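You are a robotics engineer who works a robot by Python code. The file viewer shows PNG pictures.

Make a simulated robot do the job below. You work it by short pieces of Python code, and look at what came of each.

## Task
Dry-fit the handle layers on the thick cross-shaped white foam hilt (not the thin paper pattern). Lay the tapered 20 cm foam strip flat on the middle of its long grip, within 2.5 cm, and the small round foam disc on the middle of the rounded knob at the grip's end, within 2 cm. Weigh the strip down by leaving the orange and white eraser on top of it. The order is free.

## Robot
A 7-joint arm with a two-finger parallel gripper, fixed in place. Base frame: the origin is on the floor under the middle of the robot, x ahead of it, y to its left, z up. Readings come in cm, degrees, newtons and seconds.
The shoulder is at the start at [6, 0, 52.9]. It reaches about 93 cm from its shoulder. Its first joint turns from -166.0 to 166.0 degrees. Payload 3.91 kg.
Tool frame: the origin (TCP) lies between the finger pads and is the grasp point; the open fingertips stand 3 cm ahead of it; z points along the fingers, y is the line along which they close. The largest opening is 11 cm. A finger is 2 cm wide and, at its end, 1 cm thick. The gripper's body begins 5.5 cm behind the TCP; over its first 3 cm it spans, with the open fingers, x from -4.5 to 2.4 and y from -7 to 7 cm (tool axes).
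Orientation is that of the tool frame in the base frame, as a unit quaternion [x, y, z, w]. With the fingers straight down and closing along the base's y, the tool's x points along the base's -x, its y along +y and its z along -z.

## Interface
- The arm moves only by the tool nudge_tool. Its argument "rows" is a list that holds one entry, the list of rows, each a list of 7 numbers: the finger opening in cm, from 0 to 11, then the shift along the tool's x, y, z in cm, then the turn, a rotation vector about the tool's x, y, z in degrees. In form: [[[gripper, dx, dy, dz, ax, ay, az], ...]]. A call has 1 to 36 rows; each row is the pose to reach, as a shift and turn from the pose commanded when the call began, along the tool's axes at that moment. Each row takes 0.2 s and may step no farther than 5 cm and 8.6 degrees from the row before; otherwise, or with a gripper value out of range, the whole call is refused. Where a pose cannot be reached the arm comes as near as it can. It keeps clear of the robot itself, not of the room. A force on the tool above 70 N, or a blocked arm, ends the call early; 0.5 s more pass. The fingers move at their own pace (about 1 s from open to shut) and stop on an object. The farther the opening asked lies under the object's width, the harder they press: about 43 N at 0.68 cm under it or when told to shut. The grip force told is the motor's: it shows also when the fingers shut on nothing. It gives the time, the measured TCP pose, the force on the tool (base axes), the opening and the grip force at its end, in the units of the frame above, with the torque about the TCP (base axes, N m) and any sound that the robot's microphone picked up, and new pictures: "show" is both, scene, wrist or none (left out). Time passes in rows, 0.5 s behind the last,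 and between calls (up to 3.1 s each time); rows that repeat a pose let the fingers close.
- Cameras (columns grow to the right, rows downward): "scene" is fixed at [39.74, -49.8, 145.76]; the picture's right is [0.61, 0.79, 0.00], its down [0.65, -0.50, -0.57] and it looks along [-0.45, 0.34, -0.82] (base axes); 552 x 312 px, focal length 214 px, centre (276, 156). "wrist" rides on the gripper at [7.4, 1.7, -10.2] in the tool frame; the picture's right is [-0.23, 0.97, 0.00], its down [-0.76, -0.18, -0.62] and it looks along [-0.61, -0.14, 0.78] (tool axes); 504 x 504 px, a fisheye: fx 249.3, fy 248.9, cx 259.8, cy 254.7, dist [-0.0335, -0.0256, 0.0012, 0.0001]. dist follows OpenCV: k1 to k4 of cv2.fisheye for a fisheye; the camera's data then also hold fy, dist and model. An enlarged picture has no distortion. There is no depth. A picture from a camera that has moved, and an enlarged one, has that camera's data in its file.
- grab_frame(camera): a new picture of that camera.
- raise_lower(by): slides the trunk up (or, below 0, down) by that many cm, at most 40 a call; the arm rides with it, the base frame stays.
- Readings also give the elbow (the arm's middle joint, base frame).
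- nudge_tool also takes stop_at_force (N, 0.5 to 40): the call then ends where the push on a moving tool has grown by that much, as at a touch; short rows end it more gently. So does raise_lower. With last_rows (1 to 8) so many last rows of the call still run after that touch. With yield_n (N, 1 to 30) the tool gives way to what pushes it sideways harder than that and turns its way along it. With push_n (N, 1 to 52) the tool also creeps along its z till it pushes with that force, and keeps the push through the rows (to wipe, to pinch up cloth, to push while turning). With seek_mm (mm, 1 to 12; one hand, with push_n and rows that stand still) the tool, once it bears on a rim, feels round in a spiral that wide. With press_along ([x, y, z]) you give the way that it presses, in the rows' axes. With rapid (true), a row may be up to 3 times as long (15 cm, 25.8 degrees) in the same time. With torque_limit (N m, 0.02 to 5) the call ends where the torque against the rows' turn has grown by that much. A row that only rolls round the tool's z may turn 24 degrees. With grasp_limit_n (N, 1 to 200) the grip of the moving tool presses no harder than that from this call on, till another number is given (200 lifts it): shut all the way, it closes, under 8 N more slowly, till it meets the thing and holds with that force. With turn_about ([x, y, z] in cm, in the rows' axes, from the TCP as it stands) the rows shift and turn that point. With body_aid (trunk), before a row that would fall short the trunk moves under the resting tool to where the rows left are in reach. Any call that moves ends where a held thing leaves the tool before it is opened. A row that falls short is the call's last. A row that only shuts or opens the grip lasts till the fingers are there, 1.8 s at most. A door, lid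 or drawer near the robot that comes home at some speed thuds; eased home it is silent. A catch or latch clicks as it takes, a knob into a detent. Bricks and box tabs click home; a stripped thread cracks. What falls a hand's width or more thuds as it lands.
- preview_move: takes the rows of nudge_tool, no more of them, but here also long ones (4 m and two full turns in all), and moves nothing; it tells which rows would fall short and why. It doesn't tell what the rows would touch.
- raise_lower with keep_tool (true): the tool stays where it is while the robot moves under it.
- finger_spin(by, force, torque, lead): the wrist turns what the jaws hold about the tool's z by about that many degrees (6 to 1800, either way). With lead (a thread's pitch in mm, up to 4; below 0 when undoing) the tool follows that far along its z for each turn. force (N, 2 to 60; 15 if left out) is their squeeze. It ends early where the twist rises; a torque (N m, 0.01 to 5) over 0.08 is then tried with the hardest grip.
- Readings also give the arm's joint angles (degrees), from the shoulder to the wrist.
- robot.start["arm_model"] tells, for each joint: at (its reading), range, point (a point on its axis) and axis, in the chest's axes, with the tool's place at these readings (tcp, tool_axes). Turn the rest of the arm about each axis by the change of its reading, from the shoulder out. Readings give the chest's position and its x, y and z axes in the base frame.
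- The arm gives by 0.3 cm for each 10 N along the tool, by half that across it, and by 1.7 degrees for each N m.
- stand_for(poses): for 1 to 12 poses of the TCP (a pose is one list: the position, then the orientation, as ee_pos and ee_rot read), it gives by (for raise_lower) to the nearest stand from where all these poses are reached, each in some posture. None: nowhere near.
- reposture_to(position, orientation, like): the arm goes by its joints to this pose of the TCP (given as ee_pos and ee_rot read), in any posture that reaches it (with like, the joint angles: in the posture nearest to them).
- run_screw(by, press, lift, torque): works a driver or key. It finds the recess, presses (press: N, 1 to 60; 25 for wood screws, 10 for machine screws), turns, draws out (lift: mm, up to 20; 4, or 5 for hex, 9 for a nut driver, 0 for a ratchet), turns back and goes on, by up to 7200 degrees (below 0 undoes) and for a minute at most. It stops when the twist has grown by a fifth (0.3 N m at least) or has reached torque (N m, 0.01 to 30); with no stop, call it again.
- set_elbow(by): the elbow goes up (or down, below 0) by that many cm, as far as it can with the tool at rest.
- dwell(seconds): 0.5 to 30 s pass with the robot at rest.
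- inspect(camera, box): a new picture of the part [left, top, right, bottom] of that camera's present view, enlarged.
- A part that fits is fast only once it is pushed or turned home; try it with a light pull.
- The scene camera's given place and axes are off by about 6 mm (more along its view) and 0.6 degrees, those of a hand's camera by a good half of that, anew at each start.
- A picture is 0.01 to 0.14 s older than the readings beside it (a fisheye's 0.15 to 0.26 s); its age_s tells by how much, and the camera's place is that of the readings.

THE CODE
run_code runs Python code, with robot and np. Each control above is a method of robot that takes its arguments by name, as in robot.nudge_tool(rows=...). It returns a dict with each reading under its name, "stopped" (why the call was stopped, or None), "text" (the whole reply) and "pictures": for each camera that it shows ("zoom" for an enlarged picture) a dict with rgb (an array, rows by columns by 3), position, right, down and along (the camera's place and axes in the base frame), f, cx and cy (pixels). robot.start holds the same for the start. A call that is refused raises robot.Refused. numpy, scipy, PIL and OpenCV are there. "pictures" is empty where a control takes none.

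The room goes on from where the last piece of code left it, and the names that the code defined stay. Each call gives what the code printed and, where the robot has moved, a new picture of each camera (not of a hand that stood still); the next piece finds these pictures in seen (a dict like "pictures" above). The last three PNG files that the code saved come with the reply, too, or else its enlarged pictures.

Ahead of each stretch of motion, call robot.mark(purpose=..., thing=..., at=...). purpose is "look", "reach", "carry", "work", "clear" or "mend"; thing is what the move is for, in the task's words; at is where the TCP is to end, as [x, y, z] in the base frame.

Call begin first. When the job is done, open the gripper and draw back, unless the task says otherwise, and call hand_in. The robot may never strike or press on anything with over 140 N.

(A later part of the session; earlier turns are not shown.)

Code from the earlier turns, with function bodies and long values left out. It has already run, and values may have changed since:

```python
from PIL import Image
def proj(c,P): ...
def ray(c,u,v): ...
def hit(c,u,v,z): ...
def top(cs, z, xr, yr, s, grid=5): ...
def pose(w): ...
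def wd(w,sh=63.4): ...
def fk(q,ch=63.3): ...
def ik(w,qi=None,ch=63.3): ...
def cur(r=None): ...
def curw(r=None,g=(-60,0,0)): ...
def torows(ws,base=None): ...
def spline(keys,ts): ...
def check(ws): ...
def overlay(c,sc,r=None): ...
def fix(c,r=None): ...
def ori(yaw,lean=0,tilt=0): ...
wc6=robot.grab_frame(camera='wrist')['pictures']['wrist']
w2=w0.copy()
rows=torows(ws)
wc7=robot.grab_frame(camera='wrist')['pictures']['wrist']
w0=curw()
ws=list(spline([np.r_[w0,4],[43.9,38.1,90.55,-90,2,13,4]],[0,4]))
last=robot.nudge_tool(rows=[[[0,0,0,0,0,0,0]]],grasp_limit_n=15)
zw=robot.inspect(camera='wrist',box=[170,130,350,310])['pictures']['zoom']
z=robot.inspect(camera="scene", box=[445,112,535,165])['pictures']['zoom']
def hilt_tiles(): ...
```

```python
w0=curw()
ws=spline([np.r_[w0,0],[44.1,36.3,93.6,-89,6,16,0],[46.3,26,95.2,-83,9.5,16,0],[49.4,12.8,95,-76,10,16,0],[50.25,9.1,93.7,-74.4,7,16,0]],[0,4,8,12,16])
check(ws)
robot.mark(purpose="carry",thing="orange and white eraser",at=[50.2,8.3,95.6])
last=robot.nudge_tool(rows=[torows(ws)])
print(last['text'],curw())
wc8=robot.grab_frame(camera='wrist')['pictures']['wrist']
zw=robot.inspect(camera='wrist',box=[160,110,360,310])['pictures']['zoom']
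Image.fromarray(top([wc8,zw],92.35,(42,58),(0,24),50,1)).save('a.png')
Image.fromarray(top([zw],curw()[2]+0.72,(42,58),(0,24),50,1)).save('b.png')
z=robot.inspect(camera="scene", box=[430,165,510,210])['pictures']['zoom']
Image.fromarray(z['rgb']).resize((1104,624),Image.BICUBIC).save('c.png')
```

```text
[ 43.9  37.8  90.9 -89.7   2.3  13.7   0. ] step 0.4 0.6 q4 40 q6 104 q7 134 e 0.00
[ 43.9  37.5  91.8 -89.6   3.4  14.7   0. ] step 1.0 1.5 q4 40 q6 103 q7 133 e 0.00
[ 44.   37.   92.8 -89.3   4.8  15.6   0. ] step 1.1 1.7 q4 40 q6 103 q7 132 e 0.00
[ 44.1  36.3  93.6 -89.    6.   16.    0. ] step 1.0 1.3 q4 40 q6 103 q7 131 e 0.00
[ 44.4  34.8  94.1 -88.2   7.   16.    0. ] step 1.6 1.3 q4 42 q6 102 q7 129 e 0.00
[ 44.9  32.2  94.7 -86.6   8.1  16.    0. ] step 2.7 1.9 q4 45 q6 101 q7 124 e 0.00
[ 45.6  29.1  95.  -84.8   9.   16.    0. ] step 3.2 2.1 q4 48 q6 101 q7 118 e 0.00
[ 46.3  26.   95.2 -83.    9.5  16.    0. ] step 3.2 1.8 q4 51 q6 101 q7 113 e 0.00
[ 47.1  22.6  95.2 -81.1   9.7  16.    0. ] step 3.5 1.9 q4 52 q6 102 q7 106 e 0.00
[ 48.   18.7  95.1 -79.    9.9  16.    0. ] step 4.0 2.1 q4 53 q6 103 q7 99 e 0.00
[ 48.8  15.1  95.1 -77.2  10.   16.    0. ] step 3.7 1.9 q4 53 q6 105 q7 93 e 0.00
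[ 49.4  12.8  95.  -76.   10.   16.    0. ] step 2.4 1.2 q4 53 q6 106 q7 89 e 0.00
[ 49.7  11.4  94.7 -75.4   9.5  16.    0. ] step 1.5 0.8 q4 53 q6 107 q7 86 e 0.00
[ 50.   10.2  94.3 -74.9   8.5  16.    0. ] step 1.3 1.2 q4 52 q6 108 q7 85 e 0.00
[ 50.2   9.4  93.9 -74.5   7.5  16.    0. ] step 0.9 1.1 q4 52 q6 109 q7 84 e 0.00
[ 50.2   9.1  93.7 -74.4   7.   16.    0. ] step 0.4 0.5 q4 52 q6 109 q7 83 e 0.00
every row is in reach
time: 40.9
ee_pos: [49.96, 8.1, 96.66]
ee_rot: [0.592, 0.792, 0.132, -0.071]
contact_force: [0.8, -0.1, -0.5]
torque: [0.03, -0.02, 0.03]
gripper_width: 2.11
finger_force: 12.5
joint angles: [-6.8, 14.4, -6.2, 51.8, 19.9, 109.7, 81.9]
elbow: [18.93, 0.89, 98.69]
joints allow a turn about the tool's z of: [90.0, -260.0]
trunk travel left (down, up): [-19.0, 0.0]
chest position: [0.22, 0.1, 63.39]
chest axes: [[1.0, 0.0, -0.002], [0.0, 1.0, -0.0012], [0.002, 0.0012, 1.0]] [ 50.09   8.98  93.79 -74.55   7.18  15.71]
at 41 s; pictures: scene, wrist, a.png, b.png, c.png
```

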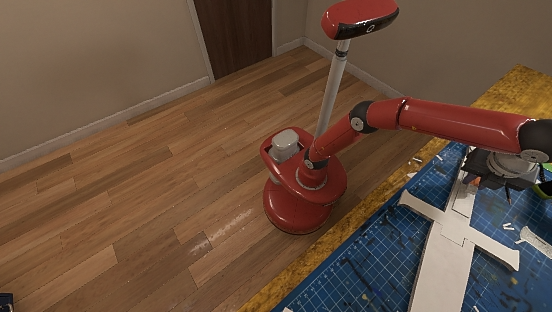

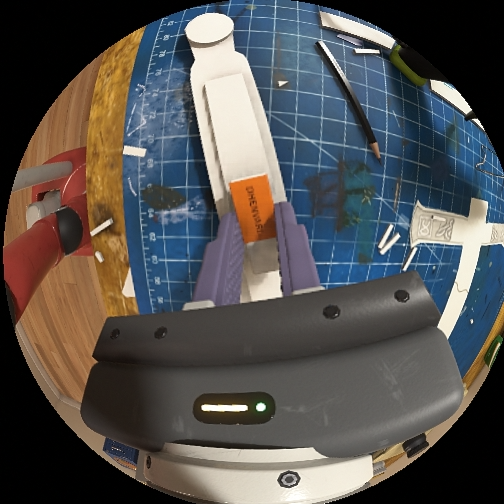

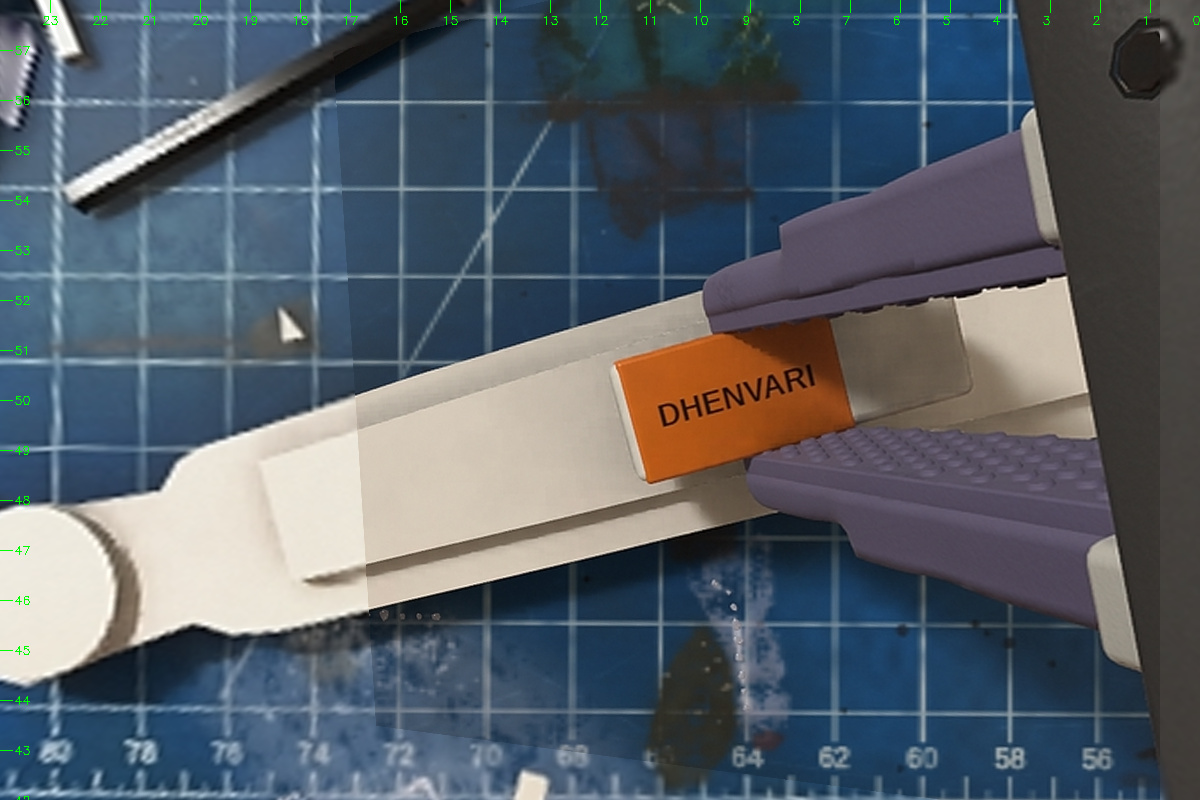

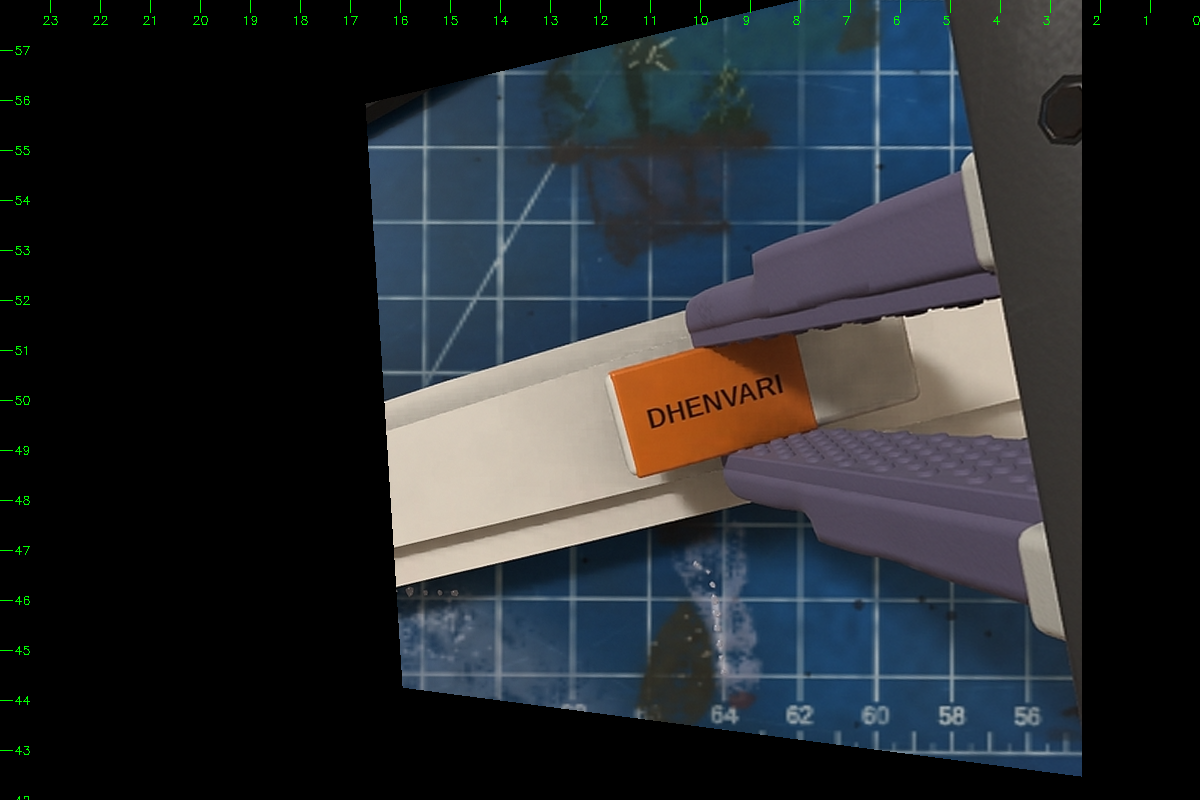

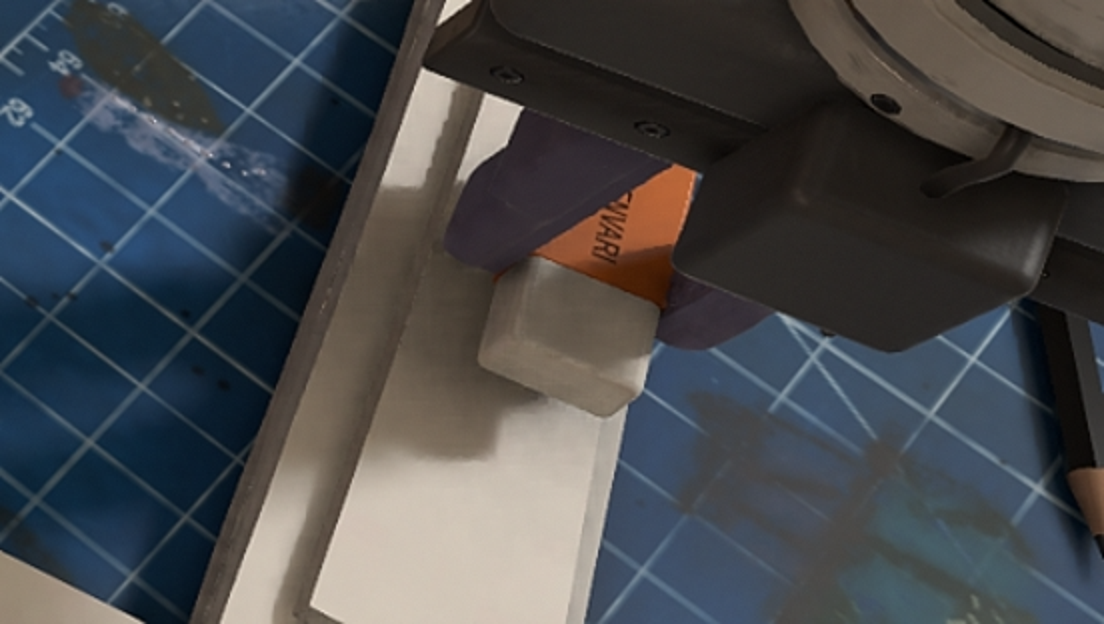

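```python
w0=curw()
ws=list(spline([np.r_[w0,0],[50.07,9.0,93.1,-74.4,4.5,16,0]],[0,3]))
for i,zz in enumerate(np.arange(92.98,92.2,-0.12)): ws.append(np.array([50.07,9.0,zz,-74.4,max(3.8,4.3-0.2*i),16,0]))
check(ws)
robot.mark(purpose="carry",thing="orange and white eraser",at=[50.1,8.2,95.6])
last=robot.nudge_tool(rows=[torows(ws)],stop_at_force=3)
print(last['text'],curw())
zw=robot.inspect(camera='wrist',box=[160,110,360,310])['pictures']['zoom']
Image.fromarray(top([zw],92.35,(42,58),(0,24),50,1)).save('a.png')
z=robot.inspect(camera="scene", box=[430,165,510,210])['pictures']['zoom']
Image.fromarray(z['rgb']).resize((1104,624),Image.BICUBIC).save('c.png')
```

```text
[ 50.1   9.   93.6 -74.5   6.5  15.8   0. ] step 0.2 0.7 q4 51 q6 110 q7 83 e 0.00
[ 50.1   9.   93.3 -74.4   5.2  15.9   0. ] step 0.3 1.3 q4 51 q6 111 q7 84 e 0.00
[ 50.1   9.   93.1 -74.4   4.5  16.    0. ] step 0.2 0.7 q4 51 q6 112 q7 84 e 0.00
[ 50.1   9.   93.  -74.4   4.3  16.    0. ] step 0.1 0.2 q4 51 q6 112 q7 84 e 0.00
[ 50.1   9.   92.9 -74.4   4.1  16.    0. ] step 0.1 0.2 q4 51 q6 112 q7 84 e 0.00
[ 50.1   9.   92.7 -74.4   3.9  16.    0. ] step 0.1 0.2 q4 51 q6 112 q7 84 e 0.00
[ 50.1   9.   92.6 -74.4   3.8  16.    0. ] step 0.1 0.1 q4 51 q6 111 q7 84 e 0.00
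[ 50.1   9.   92.5 -74.4   3.8  16.    0. ] step 0.1 0.0 q4 52 q6 111 q7 84 e 0.00
[ 50.1   9.   92.4 -74.4   3.8  16.    0. ] step 0.1 0.0 q4 52 q6 111 q7 84 e 0.00
[ 50.1   9.   92.3 -74.4   3.8  16.    0. ] step 0.1 0.0 q4 53 q6 111 q7 84 e 0.00
every row is in reach
time: 43.2
ee_pos: [50.3, 8.23, 95.47]
ee_rot: [0.591, 0.793, 0.112, -0.093]
contact_force: [-0.3, -0.4, 1.4]
torque: [-0.02, 0.01, 0.03]
gripper_width: 2.11
finger_force: 12.5
joint angles: [-6.6, 16.2, -6.0, 51.0, 20.1, 112.0, 82.1]
elbow: [19.77, 1.29, 98.32]
joints allow a turn about the tool's z of: [90.0, -260.0]
trunk travel left (down, up): [-19.0, 0.0]
chest position: [0.22, 0.1, 63.39]
chest axes: [[1.0, 0.0, -0.0019], [0.0, 1.0, -0.0013], [0.0019, 0.0013, 1.0]]
stopped in row 9: the force on the tool changed by as much as was asked; the commanded pose now lies on the row's line, as far along as the tool got [ 50.25   9.09  92.6  -73.95   3.88  16.3 ]
at 43 s; pictures: scene, wrist, a.png, c.png
```

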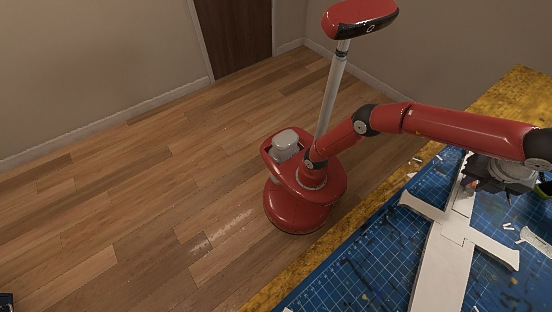

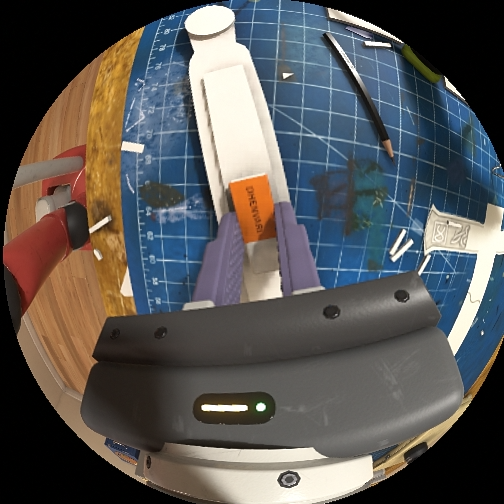

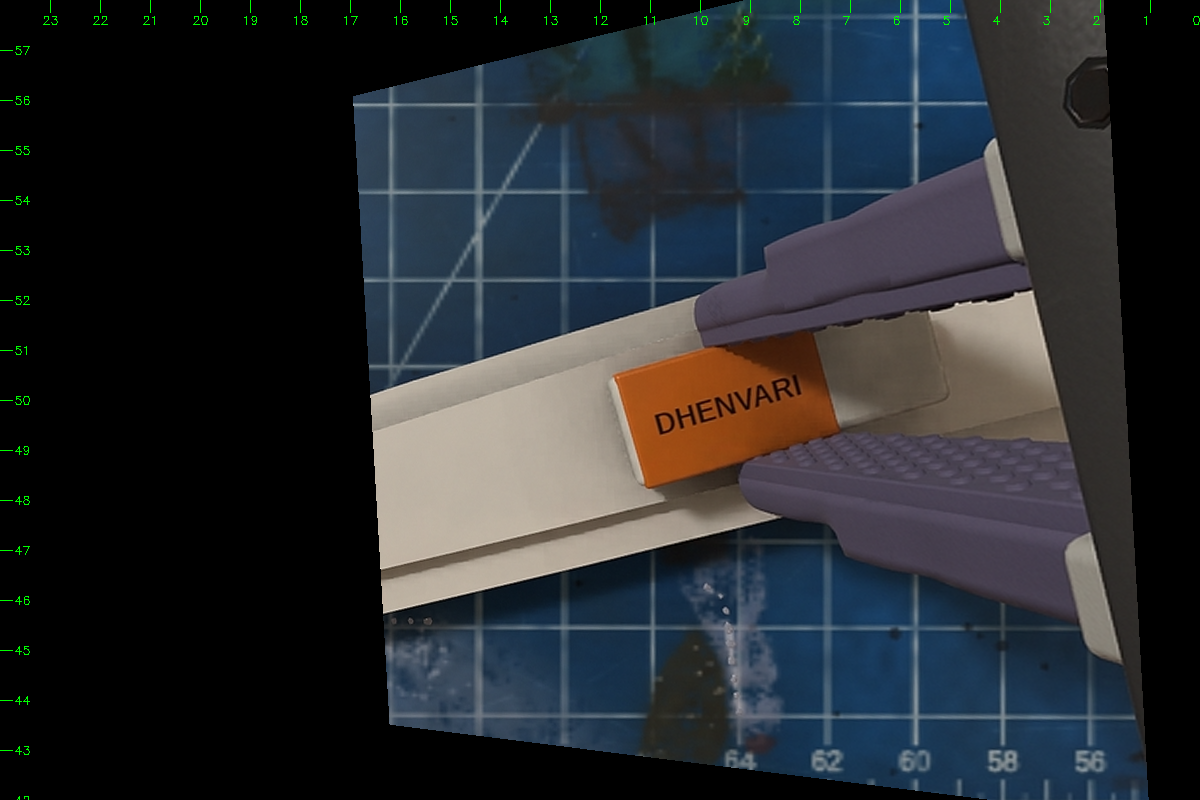

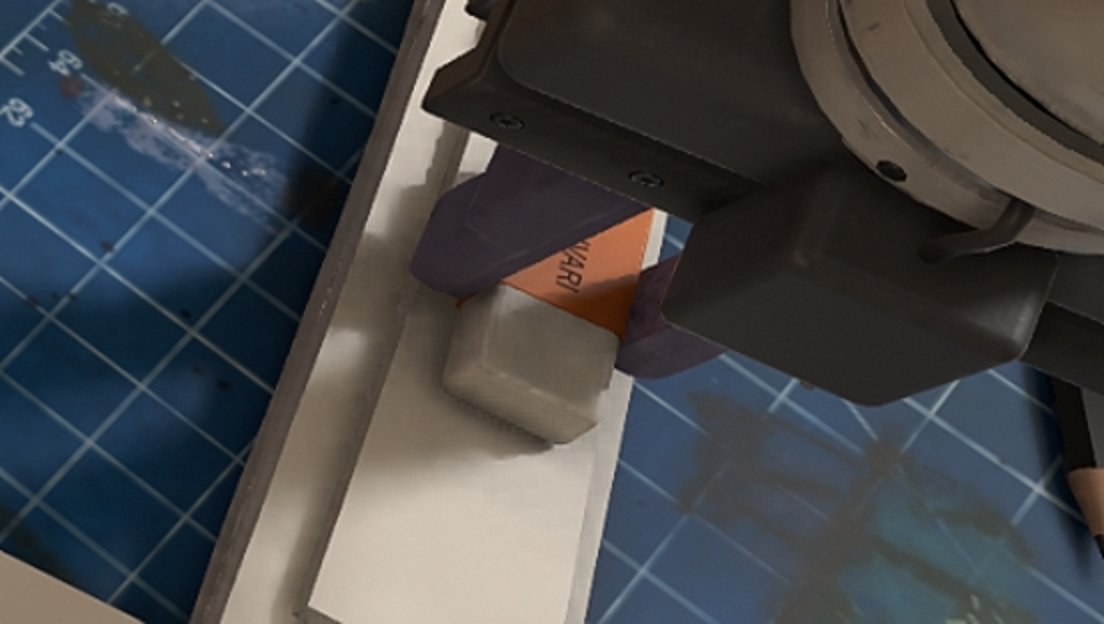

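```python
w0=curw()
w1=w0.copy();w1[2]+=0.08
ws=[np.r_[w1,5.5]]+list(spline([np.r_[w1,5.5],[50.0,8.7,95.8,-74,11,15,6],[40,8,103,-74,20,10,8]],[0,4,10]))
check(ws)
rows=torows(ws);rows[0]=[5.5,0,0,0,0,0,0]
robot.mark(purpose="clear",thing="orange and white eraser",at=[float(v) for v in pose(ws[-1])[0].round(1)])
last=robot.nudge_tool(rows=[rows])
print(last['text'],curw())
t2=[]
for y0 in range(104,312,48):
    for x0 in range(280,552,88):
        x1=min(x0+92,552); y1=min(y0+52,312)
        t2.append(robot.inspect(camera="scene", box=[x1-92,y1-52,x1,y1])['pictures']['zoom'])
Image.fromarray(top(t2,90.4,(30,80),(-45,50),15)).save('a.png')
Image.fromarray(top(t2,91.85,(40,62),(-10,30),32,2)).save('b.png')
wc9=robot.grab_frame(camera='wrist')['pictures']['wrist']
Image.fromarray(top([wc9],92.1,(40,62),(-10,30),32,2)).save('c.png')
```

```text
[ 50.3   9.1  92.7 -73.9   3.9  16.3   5.5] step 0.1 0.0 q4 51 q6 112 q7 84 e 0.00
[ 50.2   9.1  93.  -74.    4.7  16.2   5.5] step 0.3 0.8 q4 51 q6 111 q7 83 e 0.00
[ 50.2   8.9  93.8 -74.    6.6  15.9   5.7] step 0.8 2.0 q4 50 q6 111 q7 83 e 0.00
[ 50.1   8.8  94.8 -74.    9.   15.5   5.8] step 1.0 2.4 q4 50 q6 110 q7 83 e 0.00
[ 50.    8.7  95.8 -74.   11.   15.    6. ] step 1.0 2.1 q4 49 q6 109 q7 82 e 0.00
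[ 49.2   8.6  97.  -74.   12.8  14.3   6.3] step 1.5 1.9 q4 49 q6 109 q7 82 e 0.00
[ 47.3   8.4  98.5 -74.   14.8  13.3   6.7] step 2.5 2.2 q4 51 q6 108 q7 82 e 0.00
[ 44.9   8.3 100.1 -74.   16.7  12.2   7.1] step 3.0 2.2 q4 53 q6 108 q7 82 e 0.00
[ 42.5   8.1 101.5 -74.   18.4  11.1   7.6] step 2.9 2.0 q4 55 q6 108 q7 83 e 0.00
[ 40.7   8.  102.6 -74.   19.6  10.3   7.9] step 2.2 1.4 q4 55 q6 108 q7 83 e 0.00
[ 40.   8. 103. -74.  20.  10.   8.] step 0.9 0.5 q4 56 q6 109 q7 83 e 0.00
every row is in reach
time: 46.2
ee_pos: [39.1, 7.47, 105.94]
ee_rot: [0.579, 0.793, 0.186, 0.037]
contact_force: [-0.2, -0.2, 0.1]
torque: [0.0, 0.01, -0.04]
gripper_width: 7.82
finger_force: 0.0
joint angles: [-9.4, -2.5, -4.6, 55.4, 13.8, 108.9, 83.8]
elbow: [7.83, 0.18, 101.02]
joints allow a turn about the tool's z of: [80.0, -250.0]
trunk travel left (down, up): [-19.0, 0.0]
chest position: [0.1, -0.04, 63.41]
chest axes: [[1.0, 0.0, -0.0008], [0.0, 1.0, -0.0012], [0.0008, 0.0012, 1.0]] [ 39.92   8.23 103.16 -73.94  19.74   9.58]
at 46 s; pictures: scene, wrist, a.png, b.png, c.png
```

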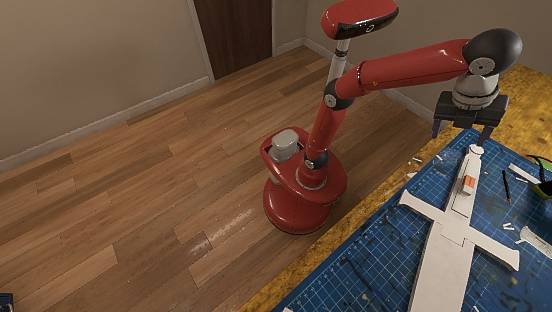

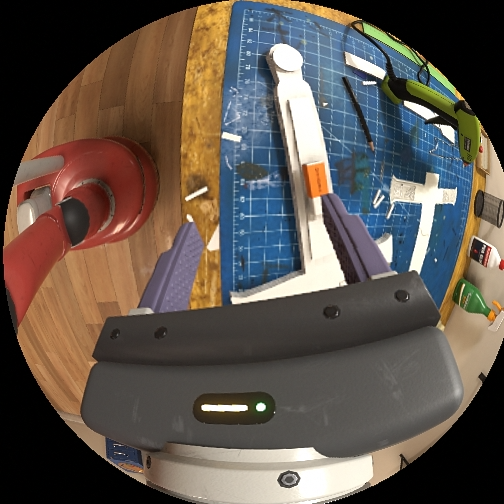

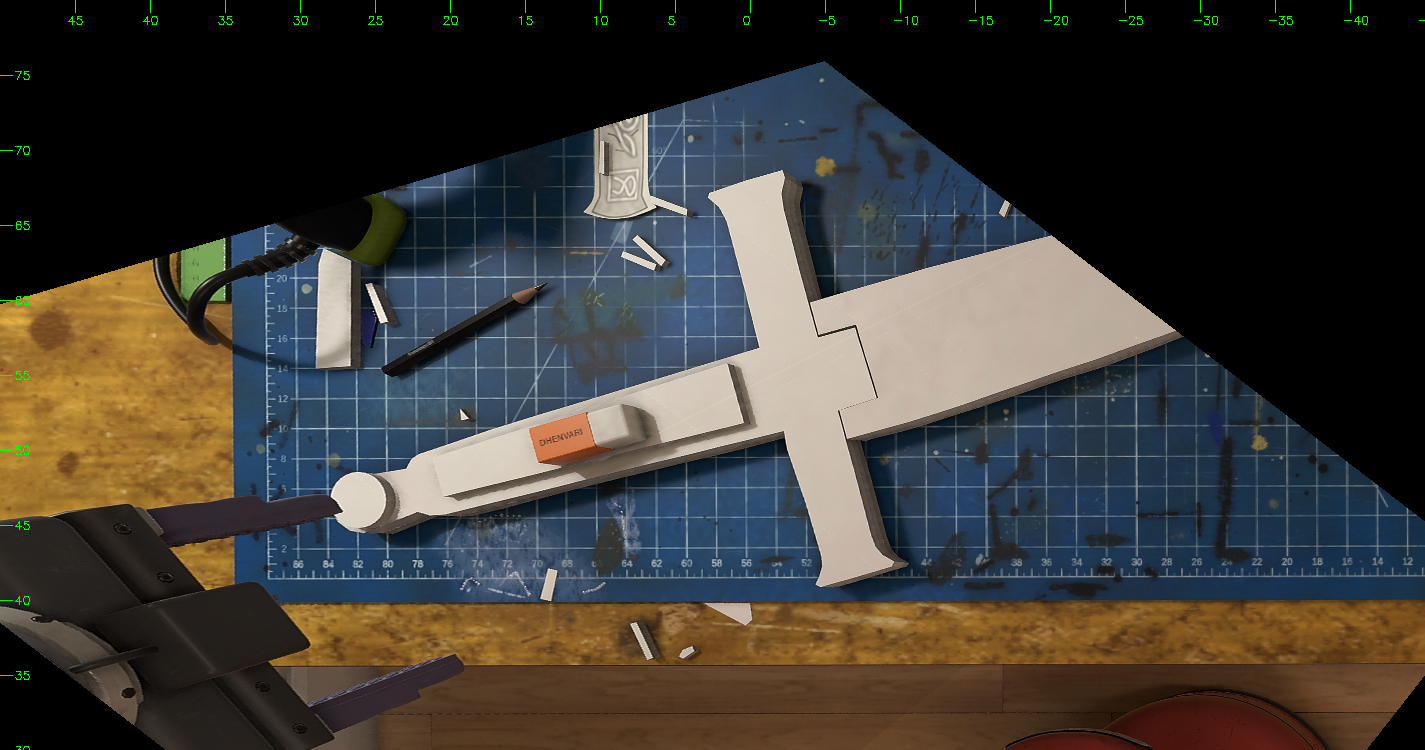

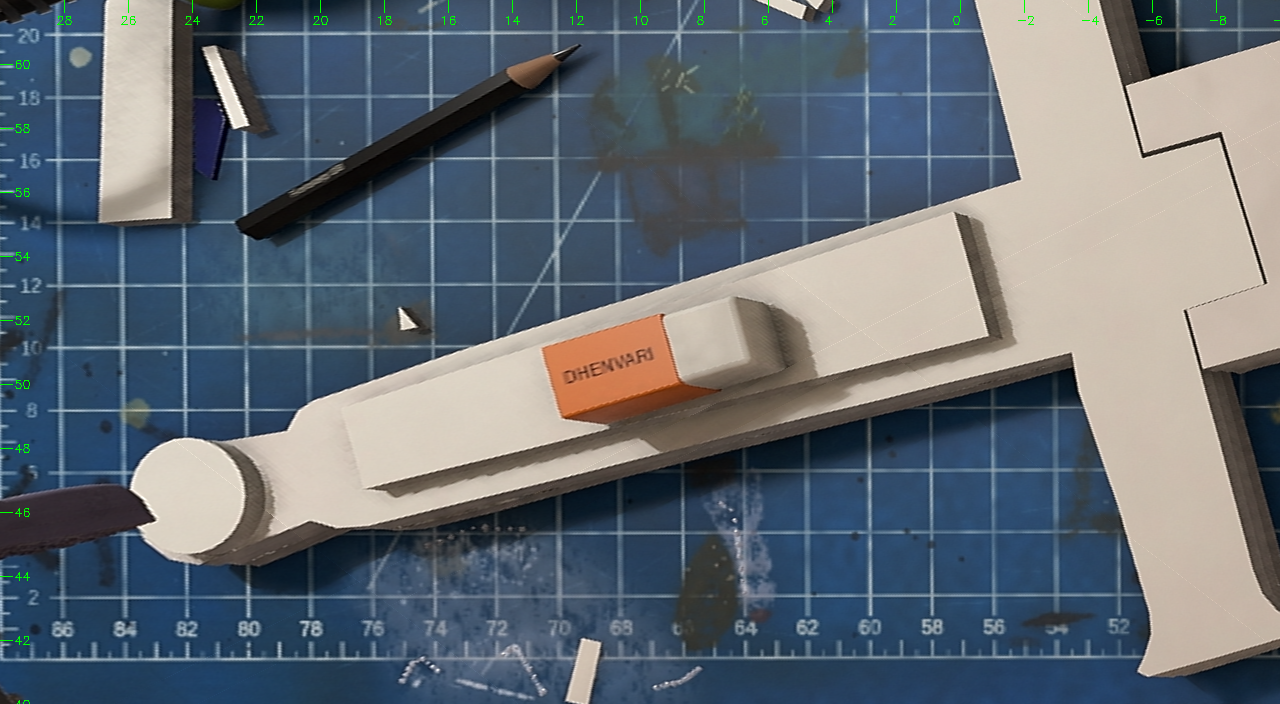

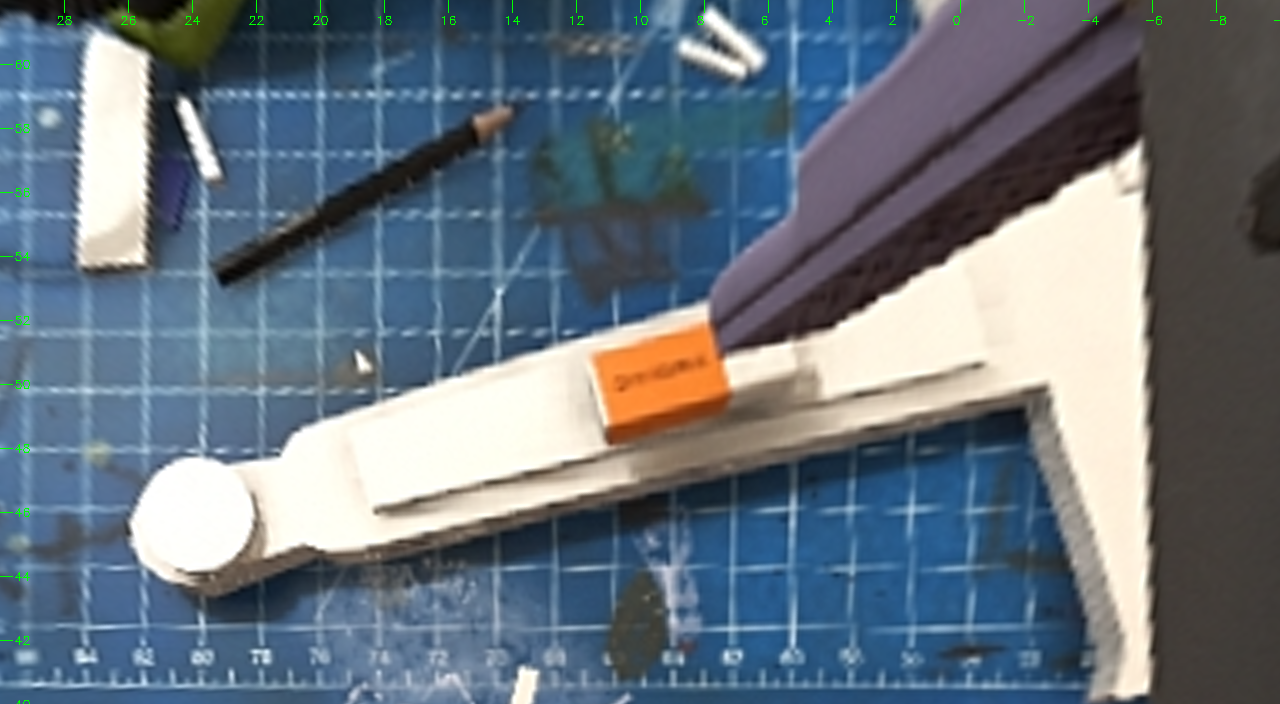

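Request:
hand_in()

```text
Handed in.
```

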